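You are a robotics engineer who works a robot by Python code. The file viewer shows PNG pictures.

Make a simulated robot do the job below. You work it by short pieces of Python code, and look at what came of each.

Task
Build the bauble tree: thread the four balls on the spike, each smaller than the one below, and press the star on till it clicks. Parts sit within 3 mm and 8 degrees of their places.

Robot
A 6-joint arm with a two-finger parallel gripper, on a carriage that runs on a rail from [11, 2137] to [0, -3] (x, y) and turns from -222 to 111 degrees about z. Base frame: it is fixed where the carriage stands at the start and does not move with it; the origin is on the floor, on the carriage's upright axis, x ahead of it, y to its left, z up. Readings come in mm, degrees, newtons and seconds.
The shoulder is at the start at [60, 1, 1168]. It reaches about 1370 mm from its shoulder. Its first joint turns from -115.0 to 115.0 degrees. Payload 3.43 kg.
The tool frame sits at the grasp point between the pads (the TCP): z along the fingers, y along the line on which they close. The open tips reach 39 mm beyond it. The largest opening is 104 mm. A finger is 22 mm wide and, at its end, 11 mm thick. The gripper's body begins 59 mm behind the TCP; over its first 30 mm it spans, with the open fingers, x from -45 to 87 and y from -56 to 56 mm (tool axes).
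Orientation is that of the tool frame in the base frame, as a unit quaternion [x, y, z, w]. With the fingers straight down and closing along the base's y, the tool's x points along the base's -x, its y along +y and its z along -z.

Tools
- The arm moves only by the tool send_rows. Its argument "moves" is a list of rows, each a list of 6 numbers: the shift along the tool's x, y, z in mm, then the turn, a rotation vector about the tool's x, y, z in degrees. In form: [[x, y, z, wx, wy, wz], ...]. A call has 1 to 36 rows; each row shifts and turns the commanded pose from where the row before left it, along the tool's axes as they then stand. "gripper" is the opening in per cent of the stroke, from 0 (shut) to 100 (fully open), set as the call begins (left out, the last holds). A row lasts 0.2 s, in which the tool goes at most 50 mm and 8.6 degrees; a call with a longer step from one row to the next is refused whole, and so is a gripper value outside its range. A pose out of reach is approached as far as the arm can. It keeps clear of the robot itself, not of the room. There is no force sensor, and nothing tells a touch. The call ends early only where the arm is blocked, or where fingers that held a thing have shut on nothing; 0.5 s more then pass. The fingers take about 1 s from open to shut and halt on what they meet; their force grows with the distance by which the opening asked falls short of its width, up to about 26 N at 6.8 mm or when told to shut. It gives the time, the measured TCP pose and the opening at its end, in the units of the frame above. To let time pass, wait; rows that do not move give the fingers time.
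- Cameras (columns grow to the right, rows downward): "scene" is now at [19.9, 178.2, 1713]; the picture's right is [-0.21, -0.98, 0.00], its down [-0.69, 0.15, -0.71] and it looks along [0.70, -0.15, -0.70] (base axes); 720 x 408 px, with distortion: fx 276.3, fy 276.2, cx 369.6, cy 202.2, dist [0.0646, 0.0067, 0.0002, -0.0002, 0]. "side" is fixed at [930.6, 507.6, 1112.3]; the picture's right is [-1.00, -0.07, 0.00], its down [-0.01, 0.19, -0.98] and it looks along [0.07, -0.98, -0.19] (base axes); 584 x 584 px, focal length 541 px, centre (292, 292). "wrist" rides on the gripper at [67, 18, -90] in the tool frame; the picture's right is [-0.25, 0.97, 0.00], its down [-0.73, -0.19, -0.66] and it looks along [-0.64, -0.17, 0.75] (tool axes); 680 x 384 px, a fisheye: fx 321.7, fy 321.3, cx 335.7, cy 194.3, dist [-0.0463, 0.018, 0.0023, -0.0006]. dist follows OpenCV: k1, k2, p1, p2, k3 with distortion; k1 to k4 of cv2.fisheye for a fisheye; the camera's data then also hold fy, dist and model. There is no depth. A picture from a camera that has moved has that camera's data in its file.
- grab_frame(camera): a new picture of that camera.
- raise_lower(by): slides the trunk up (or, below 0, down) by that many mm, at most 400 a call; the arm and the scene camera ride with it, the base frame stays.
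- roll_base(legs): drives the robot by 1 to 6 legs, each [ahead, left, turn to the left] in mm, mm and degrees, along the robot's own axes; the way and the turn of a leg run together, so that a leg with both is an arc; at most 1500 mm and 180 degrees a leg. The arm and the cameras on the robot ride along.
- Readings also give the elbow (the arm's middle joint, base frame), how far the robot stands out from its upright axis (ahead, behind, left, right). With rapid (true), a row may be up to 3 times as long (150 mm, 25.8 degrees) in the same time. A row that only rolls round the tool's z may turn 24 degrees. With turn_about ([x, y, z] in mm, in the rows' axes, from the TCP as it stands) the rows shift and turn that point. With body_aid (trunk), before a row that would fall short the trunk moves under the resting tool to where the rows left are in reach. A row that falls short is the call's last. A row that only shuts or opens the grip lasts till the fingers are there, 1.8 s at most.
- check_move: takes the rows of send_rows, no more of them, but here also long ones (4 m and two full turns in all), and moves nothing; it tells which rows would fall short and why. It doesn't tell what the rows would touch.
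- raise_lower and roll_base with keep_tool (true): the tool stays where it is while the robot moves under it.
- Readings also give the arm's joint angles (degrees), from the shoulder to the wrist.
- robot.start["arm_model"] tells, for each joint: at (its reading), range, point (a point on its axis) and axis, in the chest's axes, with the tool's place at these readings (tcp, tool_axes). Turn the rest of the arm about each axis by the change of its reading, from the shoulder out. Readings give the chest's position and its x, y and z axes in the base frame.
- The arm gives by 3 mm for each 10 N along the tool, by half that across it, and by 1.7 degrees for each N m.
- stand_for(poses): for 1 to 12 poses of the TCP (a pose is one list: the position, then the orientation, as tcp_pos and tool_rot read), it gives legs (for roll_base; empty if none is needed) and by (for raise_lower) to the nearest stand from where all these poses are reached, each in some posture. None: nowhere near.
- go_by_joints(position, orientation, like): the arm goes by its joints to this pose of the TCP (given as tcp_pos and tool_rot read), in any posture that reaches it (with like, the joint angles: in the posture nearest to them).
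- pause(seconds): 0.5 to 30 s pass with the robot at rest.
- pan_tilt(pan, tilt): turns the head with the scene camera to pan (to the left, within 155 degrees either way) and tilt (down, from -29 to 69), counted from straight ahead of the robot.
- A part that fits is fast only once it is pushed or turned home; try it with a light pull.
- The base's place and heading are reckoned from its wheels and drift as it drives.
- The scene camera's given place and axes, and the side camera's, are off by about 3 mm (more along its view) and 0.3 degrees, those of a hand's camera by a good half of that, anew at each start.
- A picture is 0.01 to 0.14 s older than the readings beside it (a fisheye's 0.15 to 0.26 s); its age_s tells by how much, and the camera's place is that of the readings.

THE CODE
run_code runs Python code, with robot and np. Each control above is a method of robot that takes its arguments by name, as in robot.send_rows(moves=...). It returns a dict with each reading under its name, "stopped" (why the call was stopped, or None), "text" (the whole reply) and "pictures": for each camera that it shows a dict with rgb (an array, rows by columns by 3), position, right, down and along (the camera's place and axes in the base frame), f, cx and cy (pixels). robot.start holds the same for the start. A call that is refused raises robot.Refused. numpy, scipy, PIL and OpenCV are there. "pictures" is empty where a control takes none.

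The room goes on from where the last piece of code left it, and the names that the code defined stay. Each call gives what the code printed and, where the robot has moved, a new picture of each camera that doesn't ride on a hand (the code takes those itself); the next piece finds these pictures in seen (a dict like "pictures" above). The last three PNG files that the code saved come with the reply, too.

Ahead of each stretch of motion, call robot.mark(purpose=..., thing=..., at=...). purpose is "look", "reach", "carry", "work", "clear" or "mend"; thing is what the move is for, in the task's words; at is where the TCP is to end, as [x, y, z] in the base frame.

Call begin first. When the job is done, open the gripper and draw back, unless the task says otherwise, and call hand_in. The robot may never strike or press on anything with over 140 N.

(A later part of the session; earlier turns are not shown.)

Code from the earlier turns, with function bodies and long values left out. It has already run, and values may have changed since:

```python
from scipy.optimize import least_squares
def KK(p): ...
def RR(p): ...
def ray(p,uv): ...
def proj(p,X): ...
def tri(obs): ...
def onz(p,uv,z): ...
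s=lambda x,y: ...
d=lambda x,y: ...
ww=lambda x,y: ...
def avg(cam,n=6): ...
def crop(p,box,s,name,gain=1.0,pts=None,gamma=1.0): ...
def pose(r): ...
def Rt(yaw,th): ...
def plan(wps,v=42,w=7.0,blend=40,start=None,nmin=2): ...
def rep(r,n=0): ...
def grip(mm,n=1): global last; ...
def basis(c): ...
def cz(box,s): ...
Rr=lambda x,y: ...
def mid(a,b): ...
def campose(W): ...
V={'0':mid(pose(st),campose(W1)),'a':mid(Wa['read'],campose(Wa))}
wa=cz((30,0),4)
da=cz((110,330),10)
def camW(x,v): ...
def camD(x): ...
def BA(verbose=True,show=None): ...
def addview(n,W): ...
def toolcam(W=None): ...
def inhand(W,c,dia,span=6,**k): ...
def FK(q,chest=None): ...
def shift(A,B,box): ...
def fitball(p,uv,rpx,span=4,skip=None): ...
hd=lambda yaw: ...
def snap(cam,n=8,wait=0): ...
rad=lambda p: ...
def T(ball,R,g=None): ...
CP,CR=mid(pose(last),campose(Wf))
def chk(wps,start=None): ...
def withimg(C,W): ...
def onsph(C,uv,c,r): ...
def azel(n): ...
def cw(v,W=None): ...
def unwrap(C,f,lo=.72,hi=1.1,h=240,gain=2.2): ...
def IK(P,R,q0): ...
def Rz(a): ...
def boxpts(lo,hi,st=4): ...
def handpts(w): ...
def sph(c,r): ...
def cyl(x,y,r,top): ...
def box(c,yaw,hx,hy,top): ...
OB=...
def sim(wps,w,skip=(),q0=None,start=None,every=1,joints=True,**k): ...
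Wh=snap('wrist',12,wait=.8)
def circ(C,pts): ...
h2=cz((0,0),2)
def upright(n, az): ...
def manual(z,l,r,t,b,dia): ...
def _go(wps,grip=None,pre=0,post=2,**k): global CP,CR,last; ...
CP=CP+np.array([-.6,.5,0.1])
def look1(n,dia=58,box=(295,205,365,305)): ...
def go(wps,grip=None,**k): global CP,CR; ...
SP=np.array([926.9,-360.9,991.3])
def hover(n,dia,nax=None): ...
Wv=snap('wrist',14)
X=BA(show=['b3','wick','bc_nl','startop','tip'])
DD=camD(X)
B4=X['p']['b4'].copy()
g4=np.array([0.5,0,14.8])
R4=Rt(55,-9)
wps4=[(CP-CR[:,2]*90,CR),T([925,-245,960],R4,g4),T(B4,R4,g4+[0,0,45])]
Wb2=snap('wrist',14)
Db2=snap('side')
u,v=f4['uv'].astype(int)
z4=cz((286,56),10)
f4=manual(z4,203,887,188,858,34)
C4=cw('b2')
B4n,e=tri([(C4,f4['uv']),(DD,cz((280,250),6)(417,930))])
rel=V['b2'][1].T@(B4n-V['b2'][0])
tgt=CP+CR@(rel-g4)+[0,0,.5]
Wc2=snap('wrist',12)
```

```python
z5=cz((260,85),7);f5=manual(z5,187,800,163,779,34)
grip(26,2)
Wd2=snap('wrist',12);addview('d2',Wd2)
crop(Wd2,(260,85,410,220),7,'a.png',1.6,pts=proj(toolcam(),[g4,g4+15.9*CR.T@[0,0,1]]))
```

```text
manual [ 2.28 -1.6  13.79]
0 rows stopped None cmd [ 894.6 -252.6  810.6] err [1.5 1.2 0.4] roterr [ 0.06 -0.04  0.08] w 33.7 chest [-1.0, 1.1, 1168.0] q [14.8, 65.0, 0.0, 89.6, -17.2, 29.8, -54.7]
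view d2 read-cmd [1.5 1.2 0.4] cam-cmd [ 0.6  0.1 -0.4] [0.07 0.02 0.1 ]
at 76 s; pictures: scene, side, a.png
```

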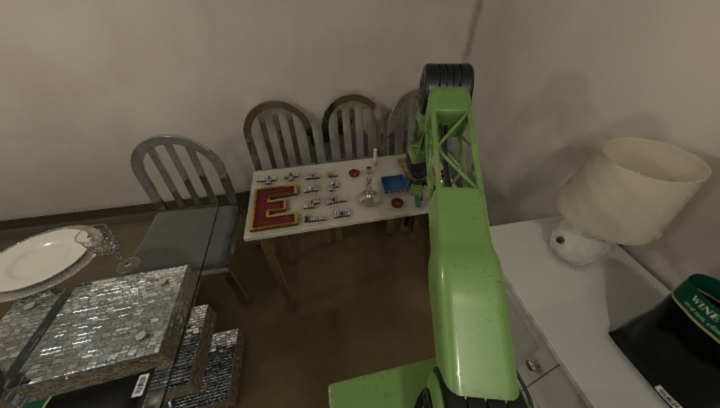

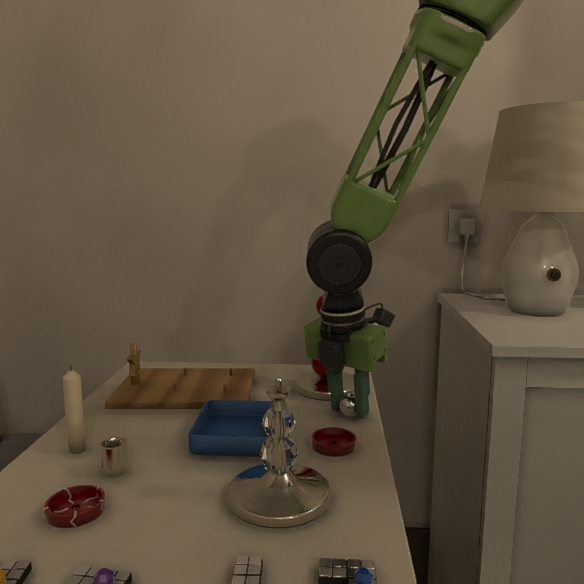

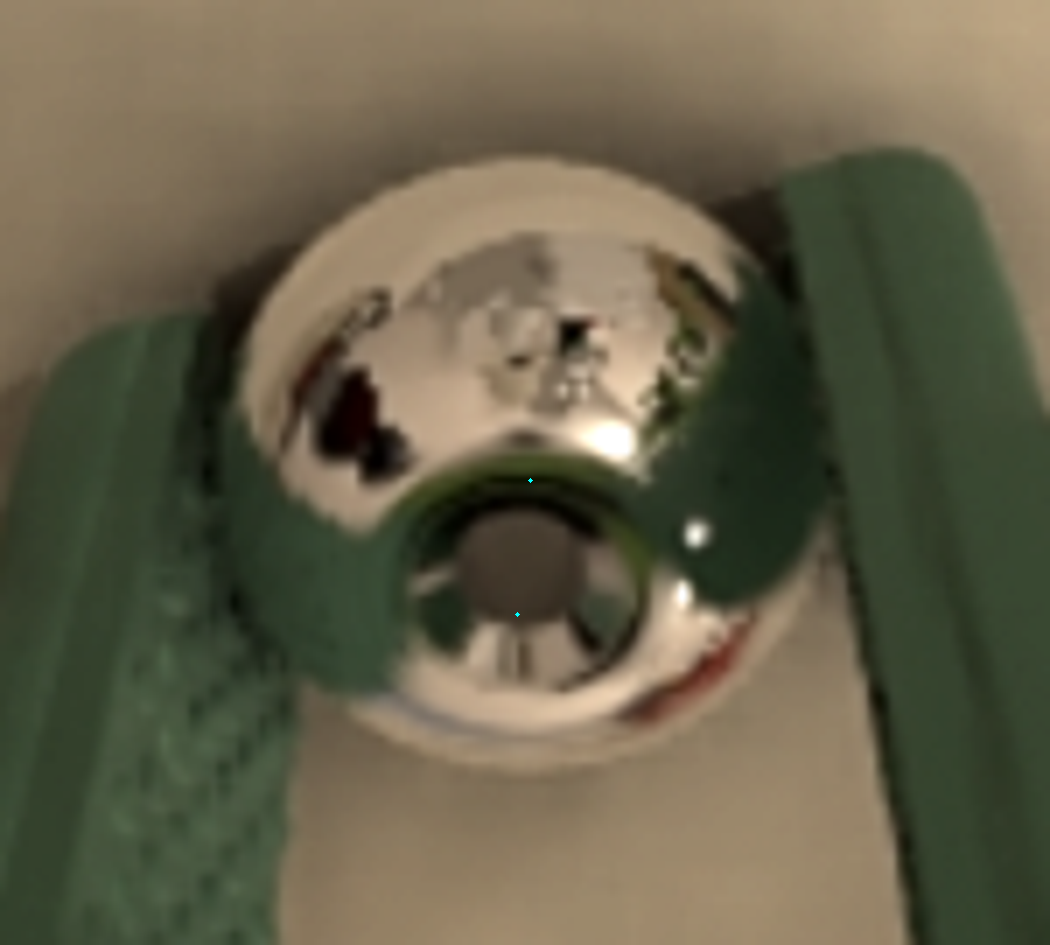

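```python
f5=manual(z5,218,840,154,776,34.3);gb=f5['X'].copy()
b0=CP+CR@gb
wps=[T(b0+[0,0,150],R4),T([903,-285,1030],R4),T([920,-338,1032],R4),T(SP+[-.4,.8,29],R4)]
sim(wps,34,skip=['b4'],v=32,blend=30)
robot.mark(purpose='carry',thing='smallest ball',at=list(T([927,-361,961],R4)[0]))
go(wps,v=32,blend=30)
We2,De2=hover('e2',34.3)
```

```text
manual [ 2.26  0.43 13.65]
13 rows; near: [((14.0, 'f-', 0), 'table'), ((21.6, 'f-', 12), 'spike'), ((25.5, 'f-', 0), 'disc')]
 qmin [ 15.  51.  80. -17.  30. -67.   0.] qmax [ 20.  64.  91. -12.  49. -55.   0.] end [ 20.  54.  80. -12.  49. -67.   0.] maxstep [1. 2. 3. 1. 2. 2. 0.]
15 rows stopped None cmd [ 929.4 -356.8 1033.4] err [-0.1  0.1 -0.2] roterr [ 0.06 -0.04  0.08] w 33.7 chest [-0.9, 1.1, 1168.0] q [20.4, 54.3, 0.0, 80.1, -11.6, 48.6, -67.6]
view e2 read-cmd [-0.1  0.1 -0.2] cam-cmd [-0.7 -0.8 -1.3] [ 0.01  0.09 -0.05]
ball in tool [ 0.81 -0.15 15.74] n [-0.5  0.4 -0.9] uv [334.58 151.19] sin 0.13507
ball world (kin) [ 926.2 -360.3 1019.8] off [-0.7  0.6 28.5]
at 79 s; pictures: scene, side, a.png, b.png
```

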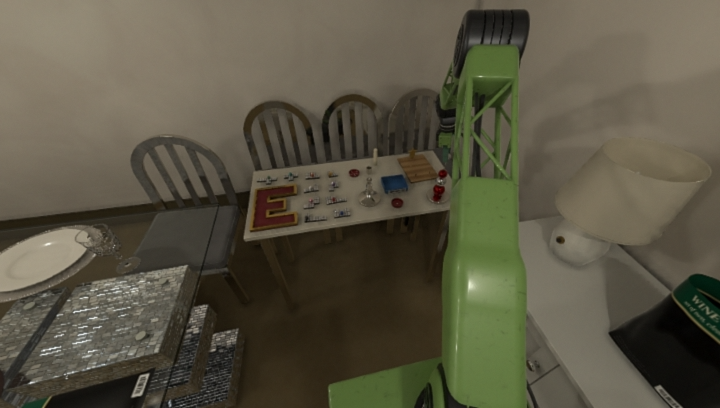

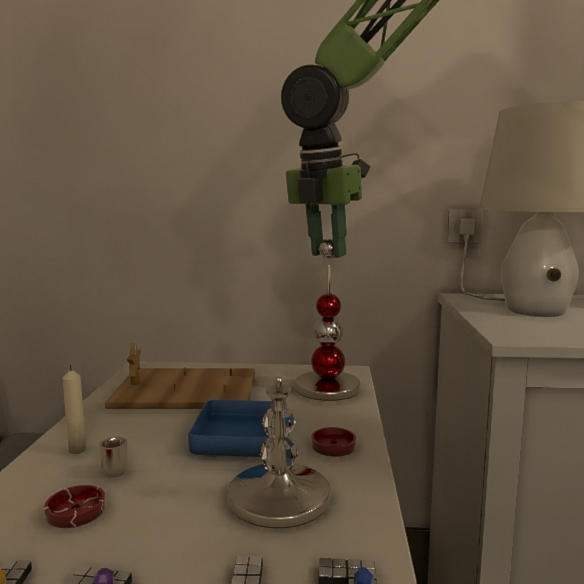

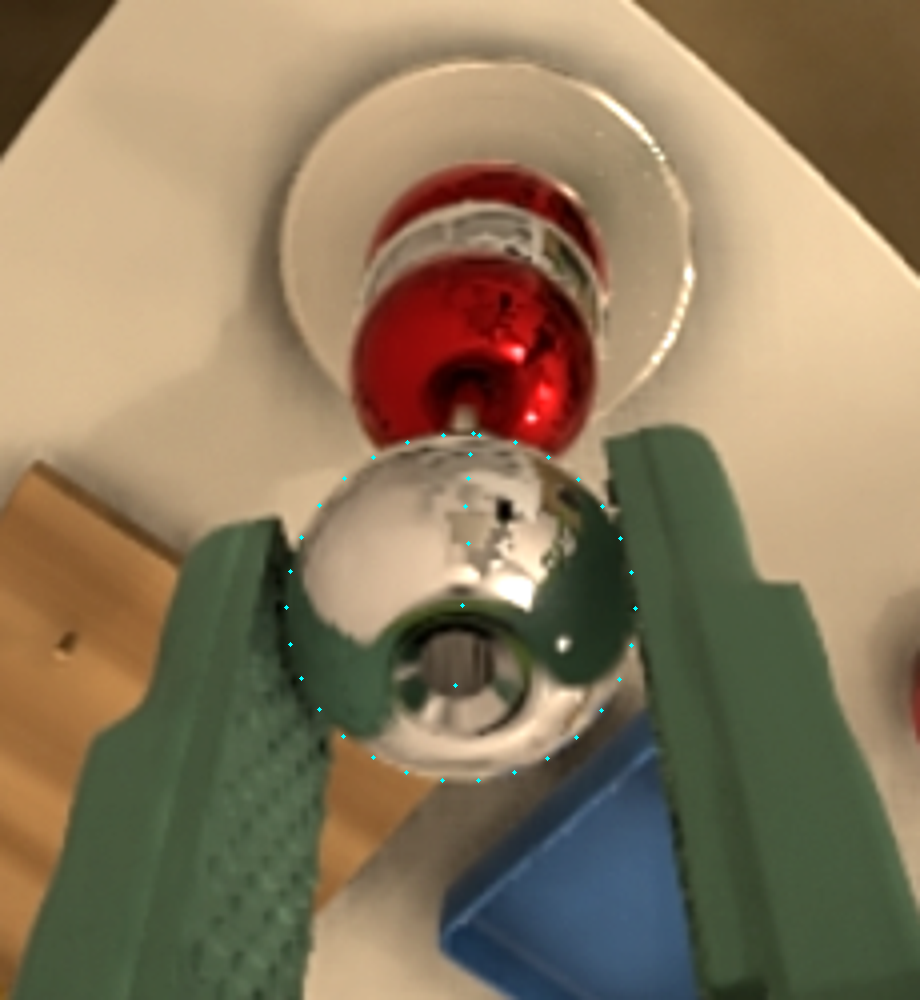

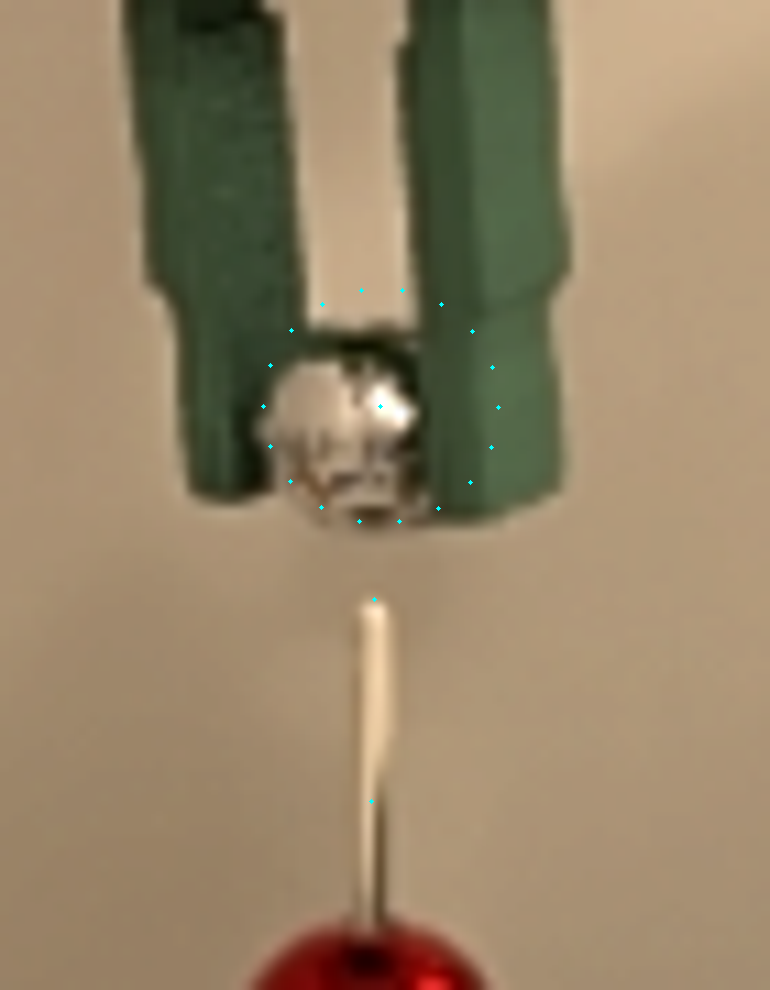

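```python
gb=np.array([1.3,0.05,15.0])
go([(CP+[.4,-1.4,-8],CR),(CP+[.4,-1.4,-18],CR)],v=10,blend=3,post=0)
assert (pose(last)[0]-CP)[2]<1.6
go([(CP+[0,0,-38],CR)],v=15)
Wf2,Df2=look1('f2',34.3,box=(290,240,370,350))
```

```text
4 rows stopped None cmd [ 929.8 -358.2 1015.4] err [ 0.  -0.7  0.8] roterr [0.11 0.11 0.07] w 33.7 chest [-0.9, 1.0, 1168.0] q [20.5, 55.4, 0.0, 80.1, -11.8, 47.6, -67.3]
7 rows stopped None cmd [ 929.8 -358.2  977.4] err [ 0.1  1.4 -1.1] roterr [ 0.06 -0.04  0.08] w 33.7 chest [-1.0, 1.0, 1168.0] q [20.4, 57.6, 0.0, 80.4, -12.4, 45.1, -66.5]
view f2 read-cmd [ 0.1  1.4 -1.1] cam-cmd [ 0.8  0.7 -0.9] [0.02 0.1  0.03]
ball in tool [ 1.05 -0.12 15.7 ] n [-0.3 -0.4 -0.3] uv [334.49 150.74] sin 0.13524
ball world (kin) [ 927.9 -360.4  962.2]
at 82 s; pictures: scene, side, a.png, b.png
```

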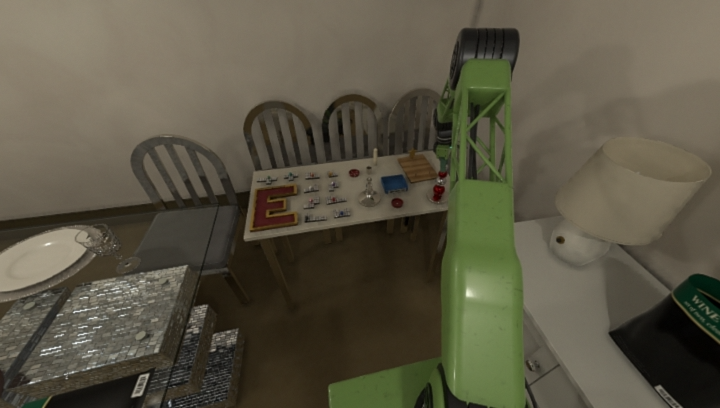

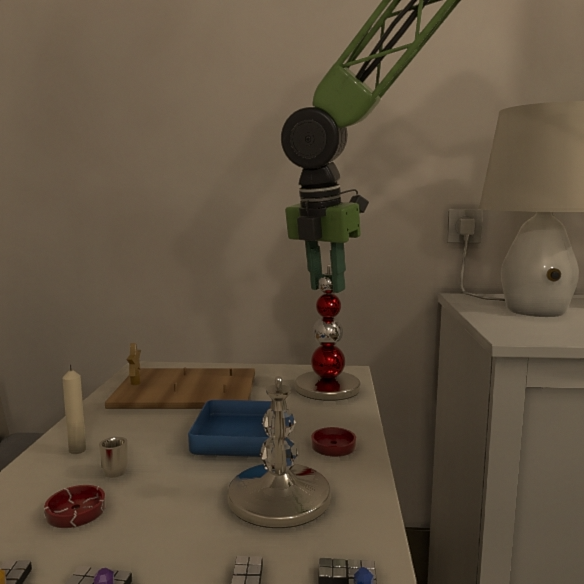

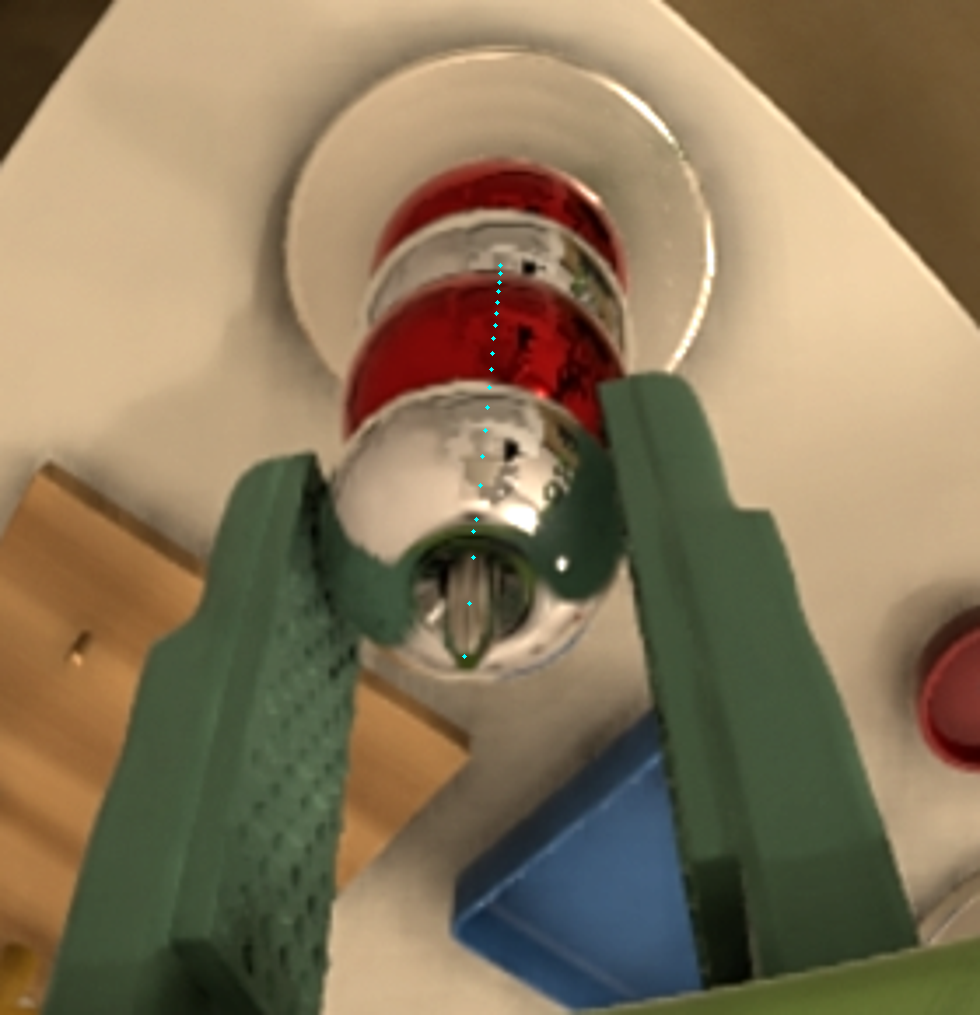

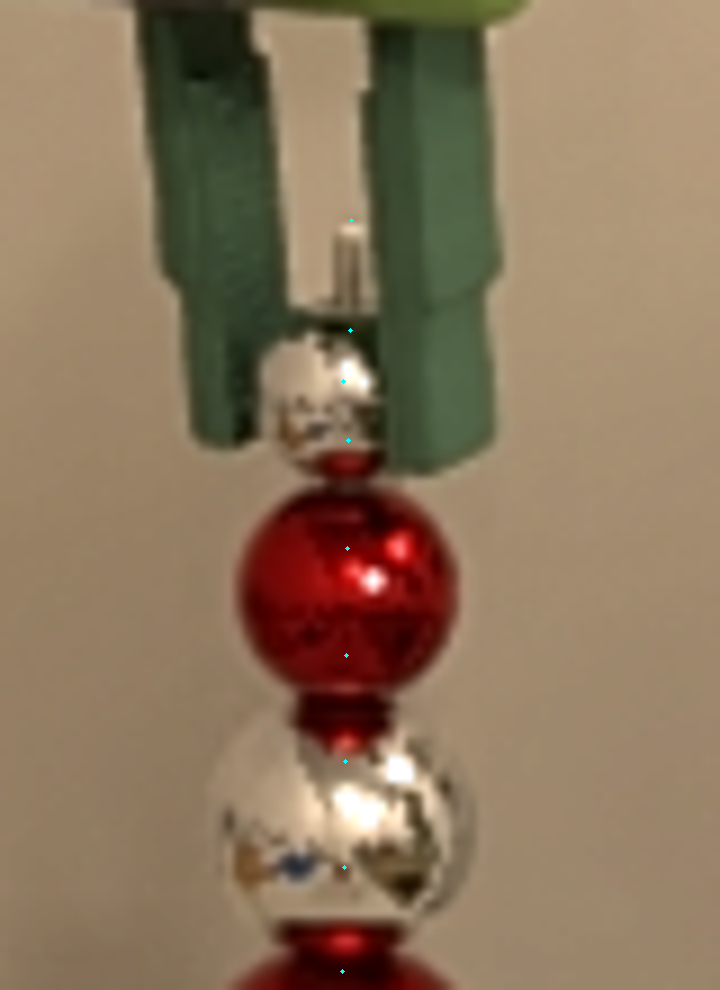

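```python
def starpts(s,k,side):
    # k: 0 top, 1 side(+u), 2 leg(+u), 3 leg(-u), 4 side(-u); halves = inner corners
    x,y,z,psi,Ro,t=s[:6];a=np.radians(72*k);r=Ro if k==int(k) else Ro*.47
    return np.array([x,y,z])+hd(psi+90)*r*np.sin(a)+np.array([0,0,r*np.cos(a)])+hd(psi)*side*t/2
so=[('a',0,-1,wa(1033,714)),('a',0,1,wa(1061,716)),('a',1,1,wa(1154,594)),('a',4,-1,wa(928,657)),('a',3,-1,wa(955,514)),('a',2,-1,wa(1070,463)),('a',2,1,wa(1096,470)),
('v',0,-1,h2(116,449)),('v',0,1,h2(142,450)),('v',1,1,h2(190,354)),('v',4,-1,h2(78,390)),('v',3,-1,h2(97,279)),('v',2,-1,h2(152,238)),('v',2,1,h2(178,246)),
('d',1,1,da(166,294)),('d',0,1,da(203,130)),('d',0,-1,da(265,130)),('d',4,-1,da(311,200)),('d',2,1,da(192,462)),('d',2,-1,da(253,462)),
('h',1,1,h2(201,112)),('h',1,-1,h2(225,124)),('h',0,1,h2(180,37))]
Cs_={v:(DD if v=='d' else cw(v)) for v in 'avdh'}
r=least_squares(lambda s:np.concatenate([proj(Cs_[v],starpts(s,k,sd))-uv for v,k,sd,uv in so]),[1247,-334,833,9,30,10],loss='soft_l1');ST=r.x;print(ST.round(1),r.fun.round(1))
allp=[starpts(ST,k,sd) for k in np.arange(0,5,.5) for sd in (-1,1)]+[np.r_[ST[:2],790.7]+7.5*hd(a) for a in range(0,360,30)]
crop(Wv,(20,80,120,240),6,'a.png',1.8,pts=proj(cw('v'),allp))
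crop(Wh,(70,0,200,80),8,'b.png',1.8,pts=proj(cw('h'),allp))
sc=ST[:3]
for yaw in (-81,-70,-60,-50,-40):
    o=[]
    for th in (35,45,55,65,75):
        Wc_=sc+[0,0,2]-Rt(yaw,th)[:,2]*(214.5+10);o.append((th,round(np.hypot(Wc_[0]-59,Wc_[1]-1)),round(np.linalg.norm(Wc_-[59,1,1168]))))
    print(yaw,o)
print([np.linalg.norm(FK([0,90,0,e,0,0,0])[2][5]-FK([0,90,0,e,0,0,0])[2][1]).round(1) for e in (2,10,20,25,30)])
```

```text
[1247.3 -334.1  834.3    4.2   28.4    8.9] [ 0.4 -1.1 -0.2  0.4  0.8 -0.6  0.1  0.4 -0.3 -0.   1.2 -0.8  0.6  0.9 -0.3 -0.4 -0.2  0.1  0.5 -0.1 -0.2  1.2  0.6 -0.7  0.3  0.  -0.5  0.5  0.1 -0.3  0.5 -0.4 -0.3 -0.4  0.2 -0.7  0.5 -0.5 -0.1
 -0.5  0.8 -0.3  0.7 -0.1 -0.2 -0.3]
-81 [(35, 1186, 1196), (45, 1177, 1190), (55, 1170, 1187), (65, 1164, 1188), (75, 1161, 1192)]
-70 [(35, 1164, 1173), (45, 1149, 1162), (55, 1137, 1155), (65, 1128, 1153), (75, 1122, 1155)]
-60 [(35, 1146, 1155), (45, 1126, 1140), (55, 1110, 1129), (65, 1098, 1123), (75, 1090, 1124)]
-50 [(35, 1131, 1140), (45, 1107, 1120), (55, 1088, 1106), (65, 1073, 1098), (75, 1062, 1097)]
-40 [(35, 1118, 1128), (45, 1092, 1105), (55, 1070, 1089), (65, 1052, 1079), (75, 1041, 1076)]
[np.float64(1151.4), np.float64(1153.8), np.float64(1149.3), np.float64(1143.9), np.float64(1136.3)]
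at 82 s; pictures: a.png, b.png
```

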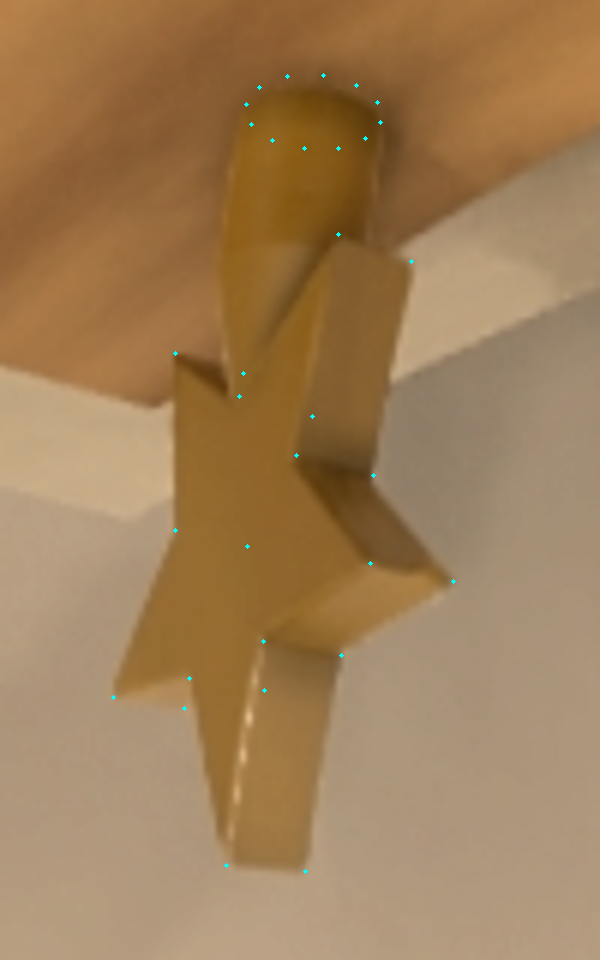

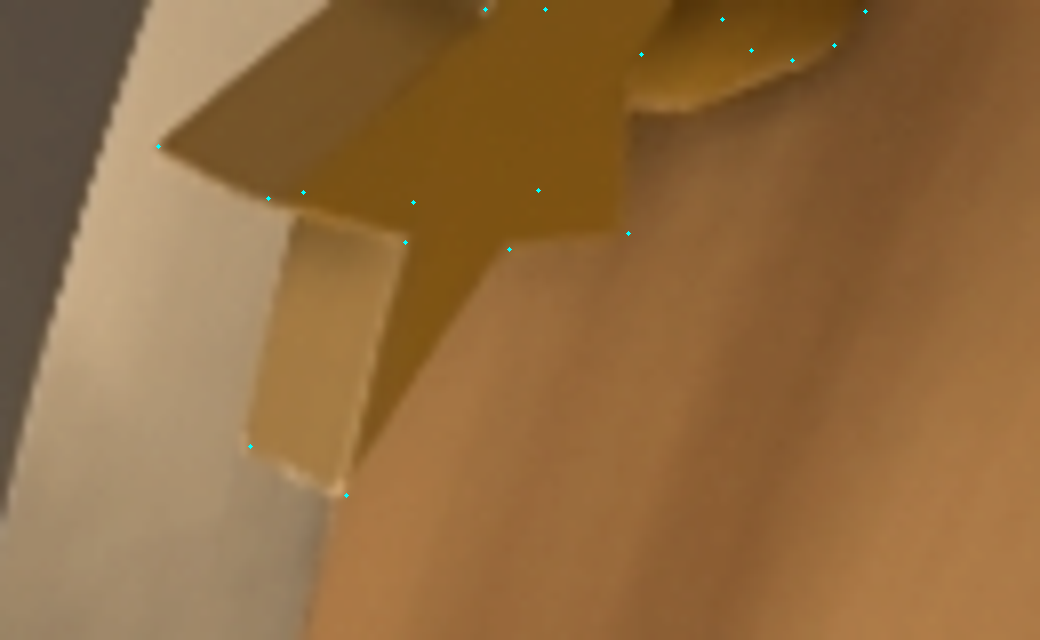

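```python
OB.update(b2=sph((927,-361,879.5),25),b3=sph((927,-361,923.5),21),b4=sph((927,-361,959.5),17),star=box(ST[:2],ST[3],4.5,27,863))
GS=ST[:3]+[0,0,ST[4]*np.cos(np.radians(72))];gs=np.array([0,0,8.]);R5=Rt(ST[3],35)
wps5=[(CP+[0,0,85],CR),T([1100,-340,1000],Rt(20,18),gs),T(GS,R5,gs+[5,0,55])]
q,s0=sim(wps5,66,v=38,blend=25)
q,s0=sim([T(GS,R5,gs)],66,q0=q,start=s0,v=15)
Rp=Rt(-45,35)
q,s0=sim([T(GS+[0,0,60],R5,gs),T([1120,-335,1010],Rt(-30,35),gs),T([1000,-350,1070],Rp,gs),T(SP+[0,0,64],Rp,gs),T(SP+[0,0,35],Rp,gs)],54,q0=q,start=s0,skip=['star'],v=32,blend=10)
robot.mark(purpose='clear',thing='smallest ball',at=list(wps5[0][0]))
grip(66,1)
robot.mark(purpose='reach',thing='star',at=list(T(GS,R5,gs)[0]))
go(wps5,v=38,blend=25)
Wg2=snap('wrist',14);Dg2=snap('side',16);addview('g2',Wg2)
crop(Wg2,(260,0,400,150),7,'a.png',1.8,pts=proj(cw('g2'),allp))
crop(Dg2,(290,250,370,410),6.5,'b.png',1.7,pts=proj(DD,[SP,(927,-361,827.8),(927,-361,879.5),(927,-361,923.5),(927,-361,959.5)]))
```

```text
16 rows; near: [((13.5, 'f-', 15), 'star'), ((15.4, 'f+', 0), 'b4'), ((25.6, 'f+', 0), 'b3'), ((30.0, 'f+', 0), 'spike')]
 qmin [ 19.  54.  47. -12.  27. -68.   0.] qmax [ 21.  76.  80.  30.  50. -46.   0.] end [ 19.  76.  47.  30.  27. -46.   0.] maxstep [0. 3. 3. 4. 4. 3. 0.]
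6 rows; near: [((6.0, 'f+', 5), 'star'), ((25.8, 'f-', 5), 'board')]
 qmin [ 18.  77.  36.  25.  27. -45.   0.] qmax [ 18.  83.  47.  29.  31. -40.   0.] end [ 18.  83.  36.  25.  31. -40.   0.] maxstep [0. 2. 3. 1. 1. 1. 0.]
17 rows; near: [((27.1, 'f-', 16), 'spike'), ((33.6, 'f-', 16), 'b4')]
 qmin [ 16.  48.  37. -98.  14. -40.   0.] qmax [ 19.  82. 101.  25.  31. 120.   0.] end [ 19.  49. 101. -98.  15. 120.   0.] maxstep [ 1.  5.  9. 16.  7. 21.  0.]
0 rows stopped None cmd [ 929.8 -358.2  977.4] err [ 2.1  0.5 -0.9] roterr [ 0.06 -0.04  0.08] w 66.4 chest [-1.0, 1.1, 1168.0] q [20.4, 57.6, 0.0, 80.3, -12.3, 45.2, -66.6]
18 rows stopped None cmd [1215.3 -336.4  897.5] err [-0.2  0.   0.3] roterr [-0.11 -0.06  0.01] w 66.4 chest [-1.2, 1.0, 1168.0] q [18.6, 76.0, 0.0, 47.5, 29.5, 26.6, -45.9]
view g2 read-cmd [-0.2  0.   0.3] cam-cmd [ 0.4 -2.3  1. ] [-0.04 -0.04 -0.02]
at 86 s; pictures: scene, side, a.png, b.png
```

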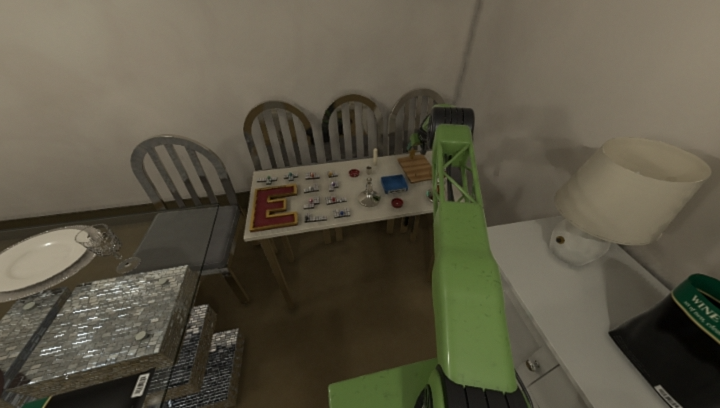

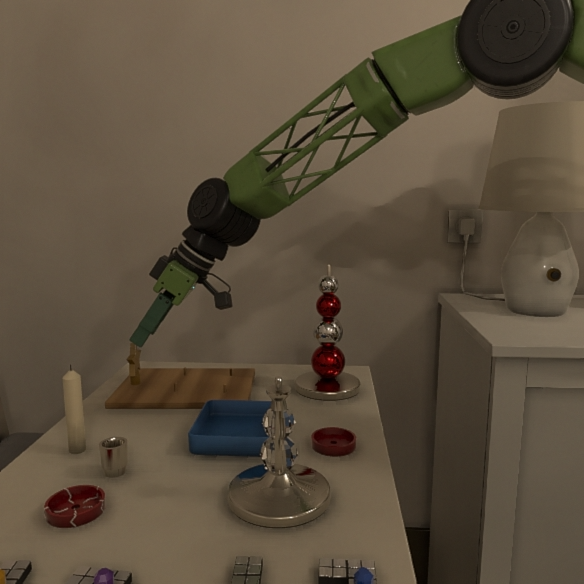

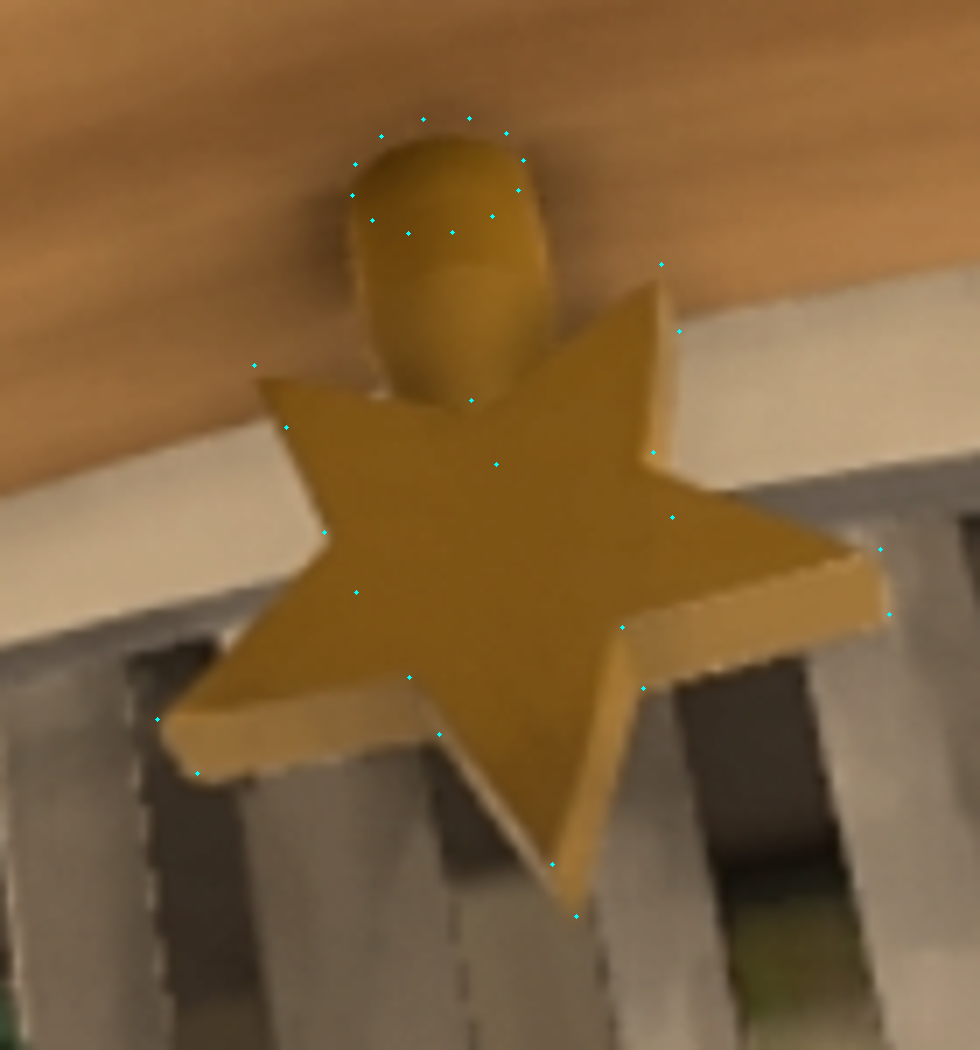

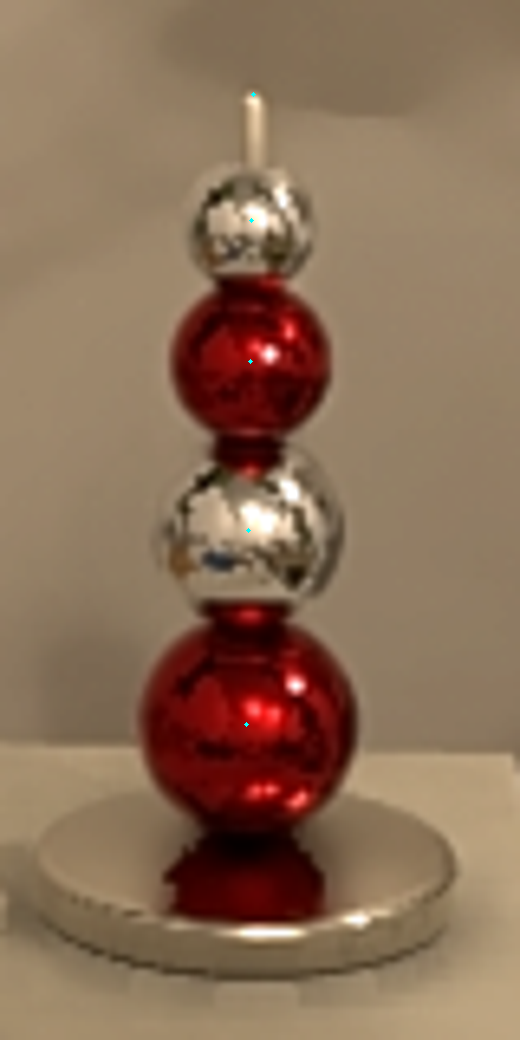

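```python
rel=V['g2'][1].T@(GS+[0,0,.4]-V['g2'][0]);tgt=CP+CR@(rel-gs);print(tgt-T(GS,R5,gs)[0])
go([(tgt,R5)],grip=62,v=16)
Wh2=snap('wrist',12);Dh2=snap('side',8);addview('h2',Wh2)
tp=[R5.T@(p-GS)+gs for p in allp]
crop(Wh2,(210,10,470,250),4,'a.png',1.8,pts=proj(toolcam(),tp))
```

```text
[-0.08436171  0.80019904 -0.02794559]
8 rows stopped None cmd [1242.6 -333.6  849.6] err [ 1.5 -0.7 -2.4] roterr [-0.11 -0.06  0.01] w 62.3 chest [-1.1, 1.1, 1168.0] q [18.0, 82.9, 0.0, 36.2, 25.2, 30.4, -40.7]
view h2 read-cmd [ 1.5 -0.7 -2.4] cam-cmd [ 0.8 -1.2 -0.8] [ 0.04  0.   -0.01]
at 88 s; pictures: scene, side, a.png
```

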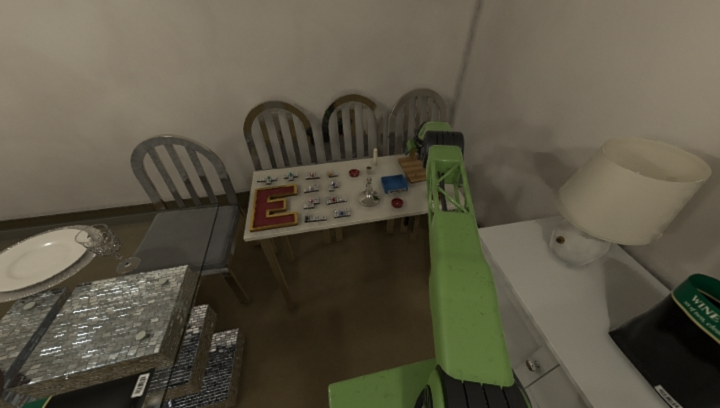

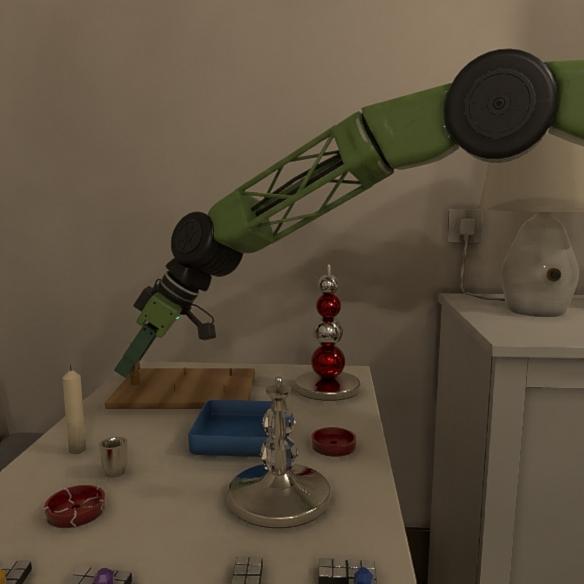

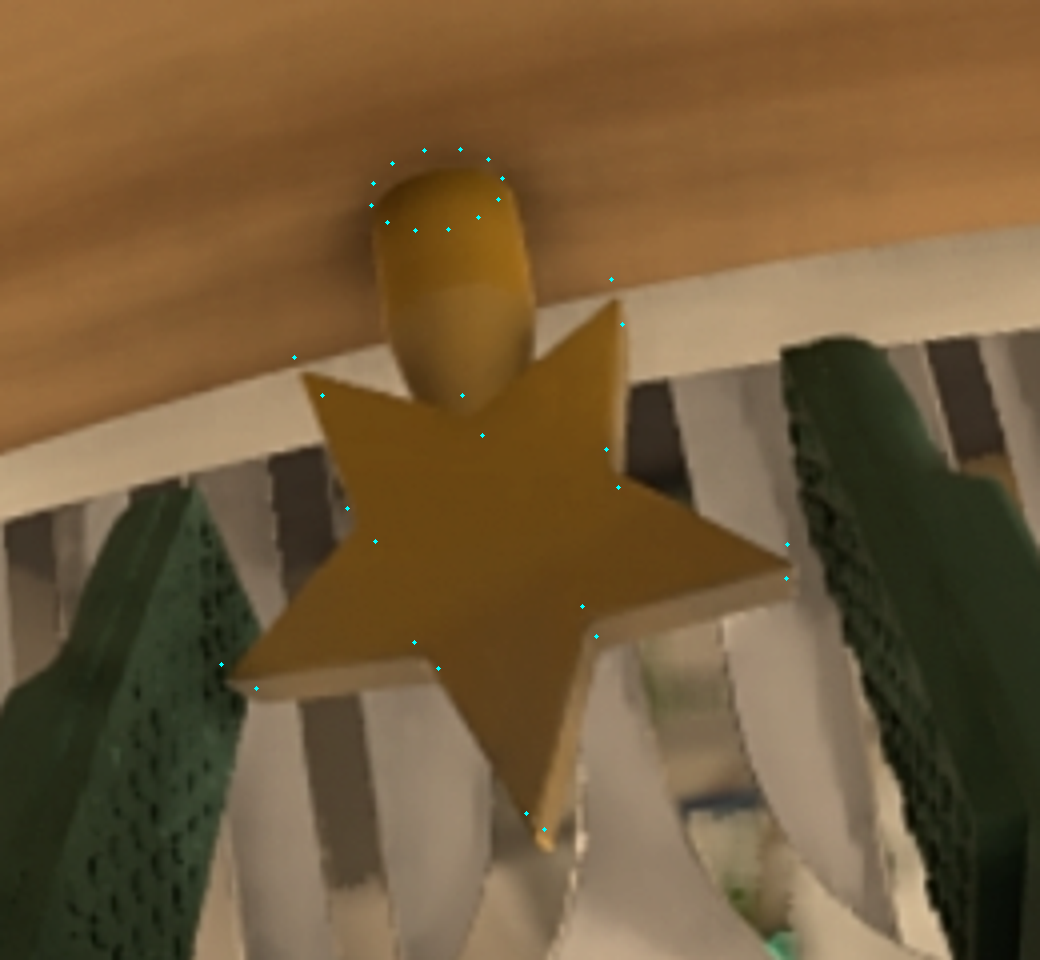

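```python
grip(45,2)
Wi2=snap('wrist',12);Di2=snap('side',8);addview('i2',Wi2)
crop(Wi2,(210,10,470,250),4,'a.png',1.8,pts=proj(toolcam(),tp))
print(shift(Wh2,Wi2,(300,48,345,90)),shift(Wh2,Wi2,(315,170,365,225)))
```

```text
0 rows stopped None cmd [1242.6 -333.6  849.6] err [ 1.5 -0.8 -2.4] roterr [-0.11 -0.06  0.01] w 55.1 chest [-1.0, 1.1, 1168.0] q [18.0, 82.9, 0.0, 36.2, 25.2, 30.3, -40.7]
view i2 read-cmd [ 1.5 -0.8 -2.4] cam-cmd [ 0.8 -1.3 -0.9] [ 0.04  0.01 -0.01]
(0.983, array([-0.49, -0.04])) (0.984, array([-0.5 , -0.14]))
at 89 s; pictures: scene, side, a.png
```

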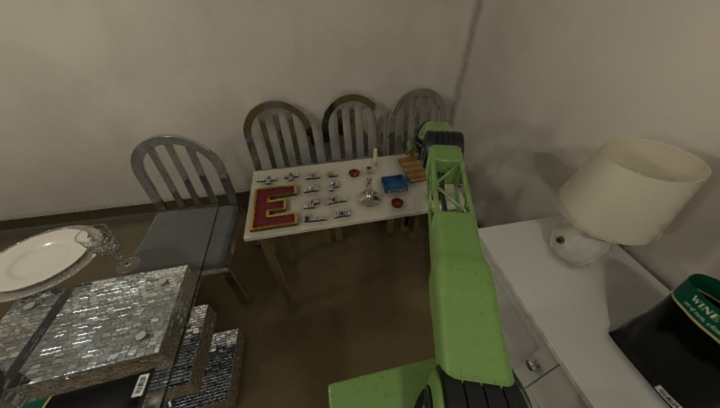

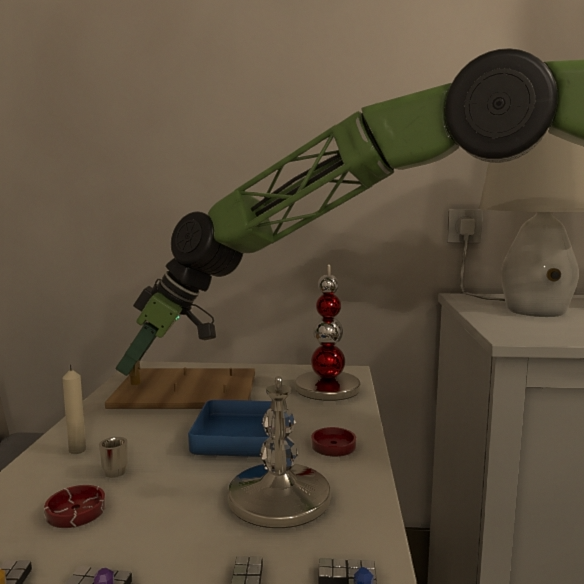

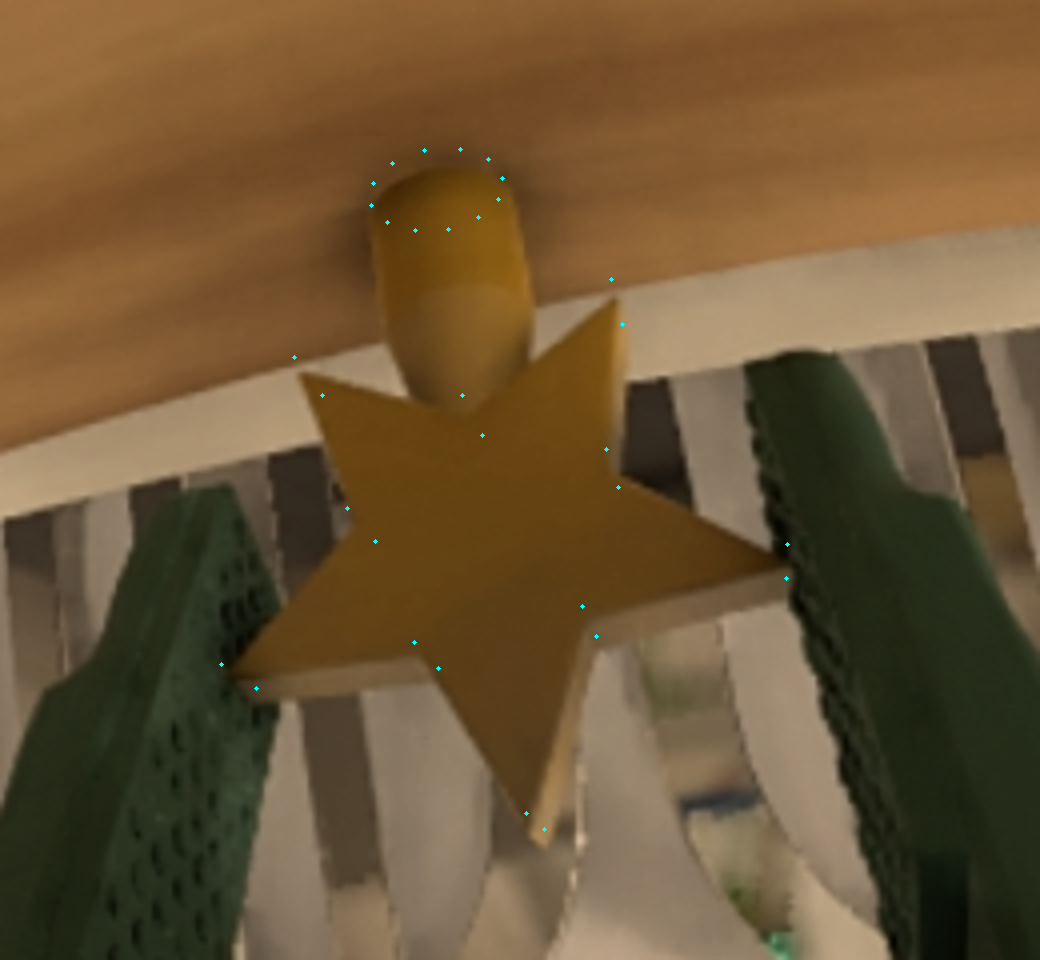

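```python
Pi,Ri=V['i2'];gm=Ri.T@(np.r_[ST[:2],791.3]-Pi);print(gm);gm[1]=0.15
gb=gm.copy();b0=CP+CR@gb;Rp=Rt(-48,35)
wps=[T(b0+[0,0,65],CR),T([1130,-335,965],Rt(-30,33)),T([1000,-350,1018],Rp),T(SP+[-.6,1.2,11],Rp)]
sim(wps,55,skip=['star'],v=30,blend=25)
robot.mark(purpose='carry',thing='star',at=list(T(SP+[0,0,-5],Rp)[0]))
go(wps,v=30,blend=25)
def lookS(n):
    W=snap('wrist',12);D=snap('side',14);addview(n,W);C=cw(n,W);P,R=V[n];b=P+R@gb
    print('mouth kin',b.round(1),'off',(b-SP).round(1))
    crop(W,(240,0,440,240),4.5,'a.png',1.8,pts=np.r_[proj(C,[SP-[0,0,k] for k in (0,8,16)]+[b]),[cz((210,10),4)(*u) for u in ((299,372),(618,297),(541,848))]])
    crop(D,(295,205,365,305),10,'b.png',1.8,pts=proj(DD,[SP,b,b+[0,0,20],b+[0,0,71]]))
    return W,D
Wj2,Dj2=lookS('j2')
```

```text
[29.60185494 -0.03205895 49.08192841]
17 rows; near: []
 qmin [ 16.  48.  37. -87.  16. -40.   0.] qmax [ 19.  82. 100.  25.  31. 111.   0.] end [ 19.  48. 100. -87.  16. 111.   0.] maxstep [ 1.  4.  7. 12.  5. 17.  0.]
19 rows stopped None cmd [ 923.6 -356.9 1059.5] err [ 2.1  1.8 -1.1] roterr [-0.16 -0.09  0.08] w 55.1 chest [-0.9, 1.0, 1168.0] q [18.7, 47.7, 0.0, 100.2, -88.5, 16.4, 113.1]
view j2 read-cmd [ 2.1  1.8 -1.1] cam-cmd [ 0.8  1.3 -0.1] [-0.22 -0.16  0.01]
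mouth kin [ 927.4 -358.8 1001.9] off [ 0.5  2.1 10.6]
at 93 s; pictures: scene, side, a.png, b.png
```

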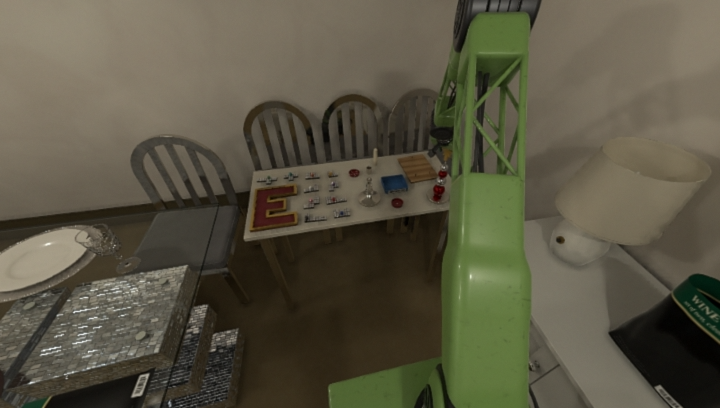

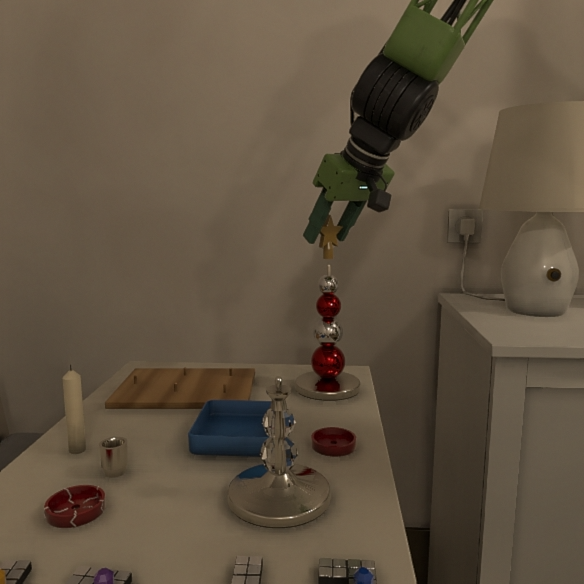

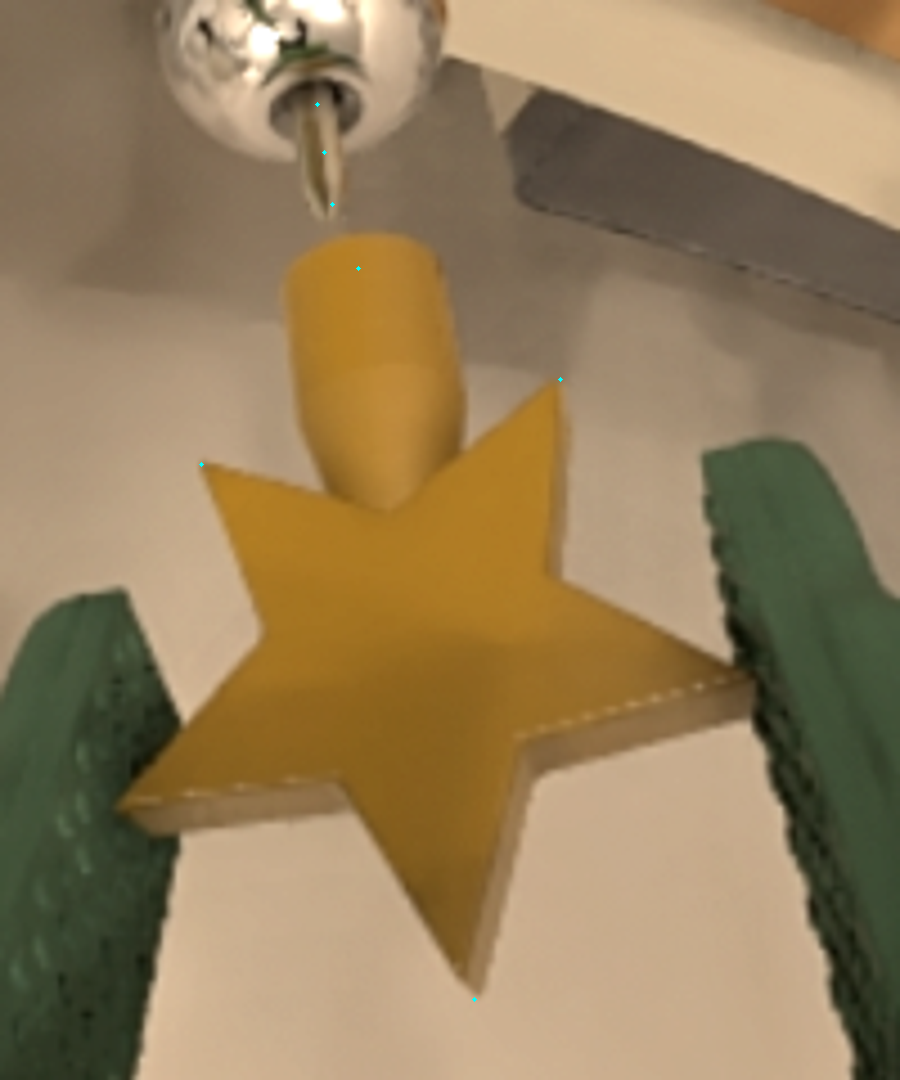

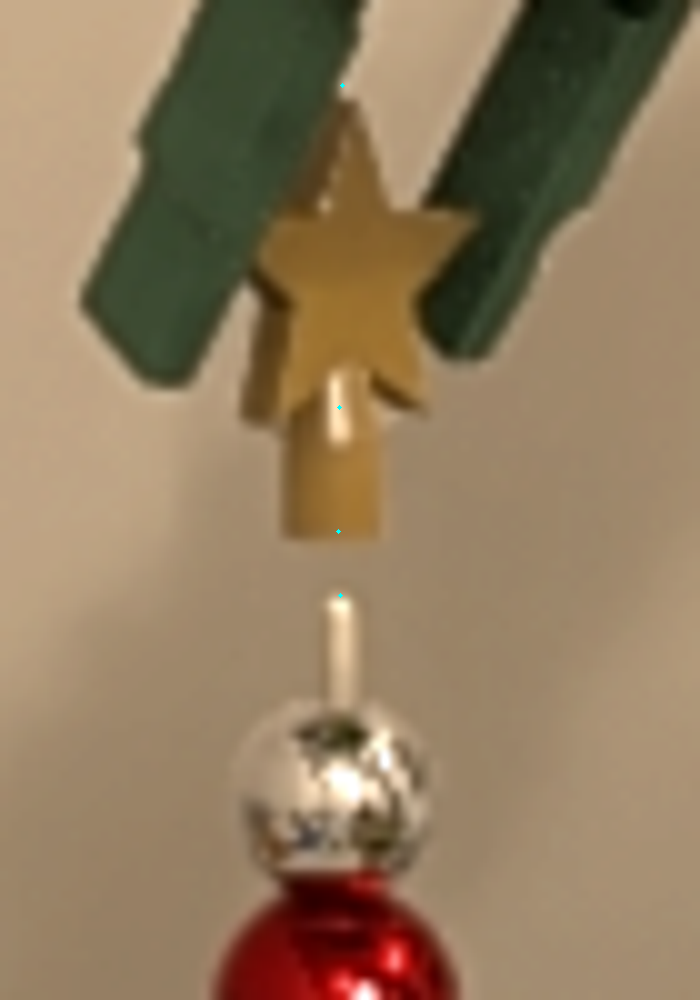

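```python
z6=cz((240,0),4.5);d6=cz((295,205),10);C=cw('j2')
m=tri([(C,z6(362,276)),(DD,d6(332,538))]);t=tri([(C,z6(330,216)),(DD,d6(341,594))]);print(m,t,t[0]-m[0])
off=t[0]-m[0];off=0.7*off+0.3*(SP-(V['j2'][0]+V['j2'][1]@gb));print(off)
assert np.linalg.norm(off[:2])<4
go([(CP+[off[0],off[1],-7.5],CR)],v=6)
Wk2,Dk2=lookS('k2')
```

```text
(array([ 928.6, -360.6, 1000.9]), [array([-0.7, -0.6]), array([-0.2, -0.2])]) (array([ 927. , -362.3,  991.5]), [array([-0.6, -0.5]), array([-0.2, -0.1])]) [-1.6 -1.7 -9.4]
[-1.25919449 -1.82589219 -9.76691186]
6 rows stopped None cmd [ 922.3 -358.7 1052. ] err [-0.1  0.8 -1.5] roterr [-0.2  -0.19  0.09] w 55.1 chest [-0.9, 1.0, 1168.0] q [18.9, 48.2, 0.0, 100.4, -90.7, 16.3, 115.1]
view k2 read-cmd [-0.1  0.8 -1.5] cam-cmd [ 1.6  1.5 -1. ] [-0.15 -0.16 -0.04]
mouth kin [ 925.7 -360.9  994. ] off [-1.2  0.   2.7]
at 94 s; pictures: scene, side, a.png, b.png
```

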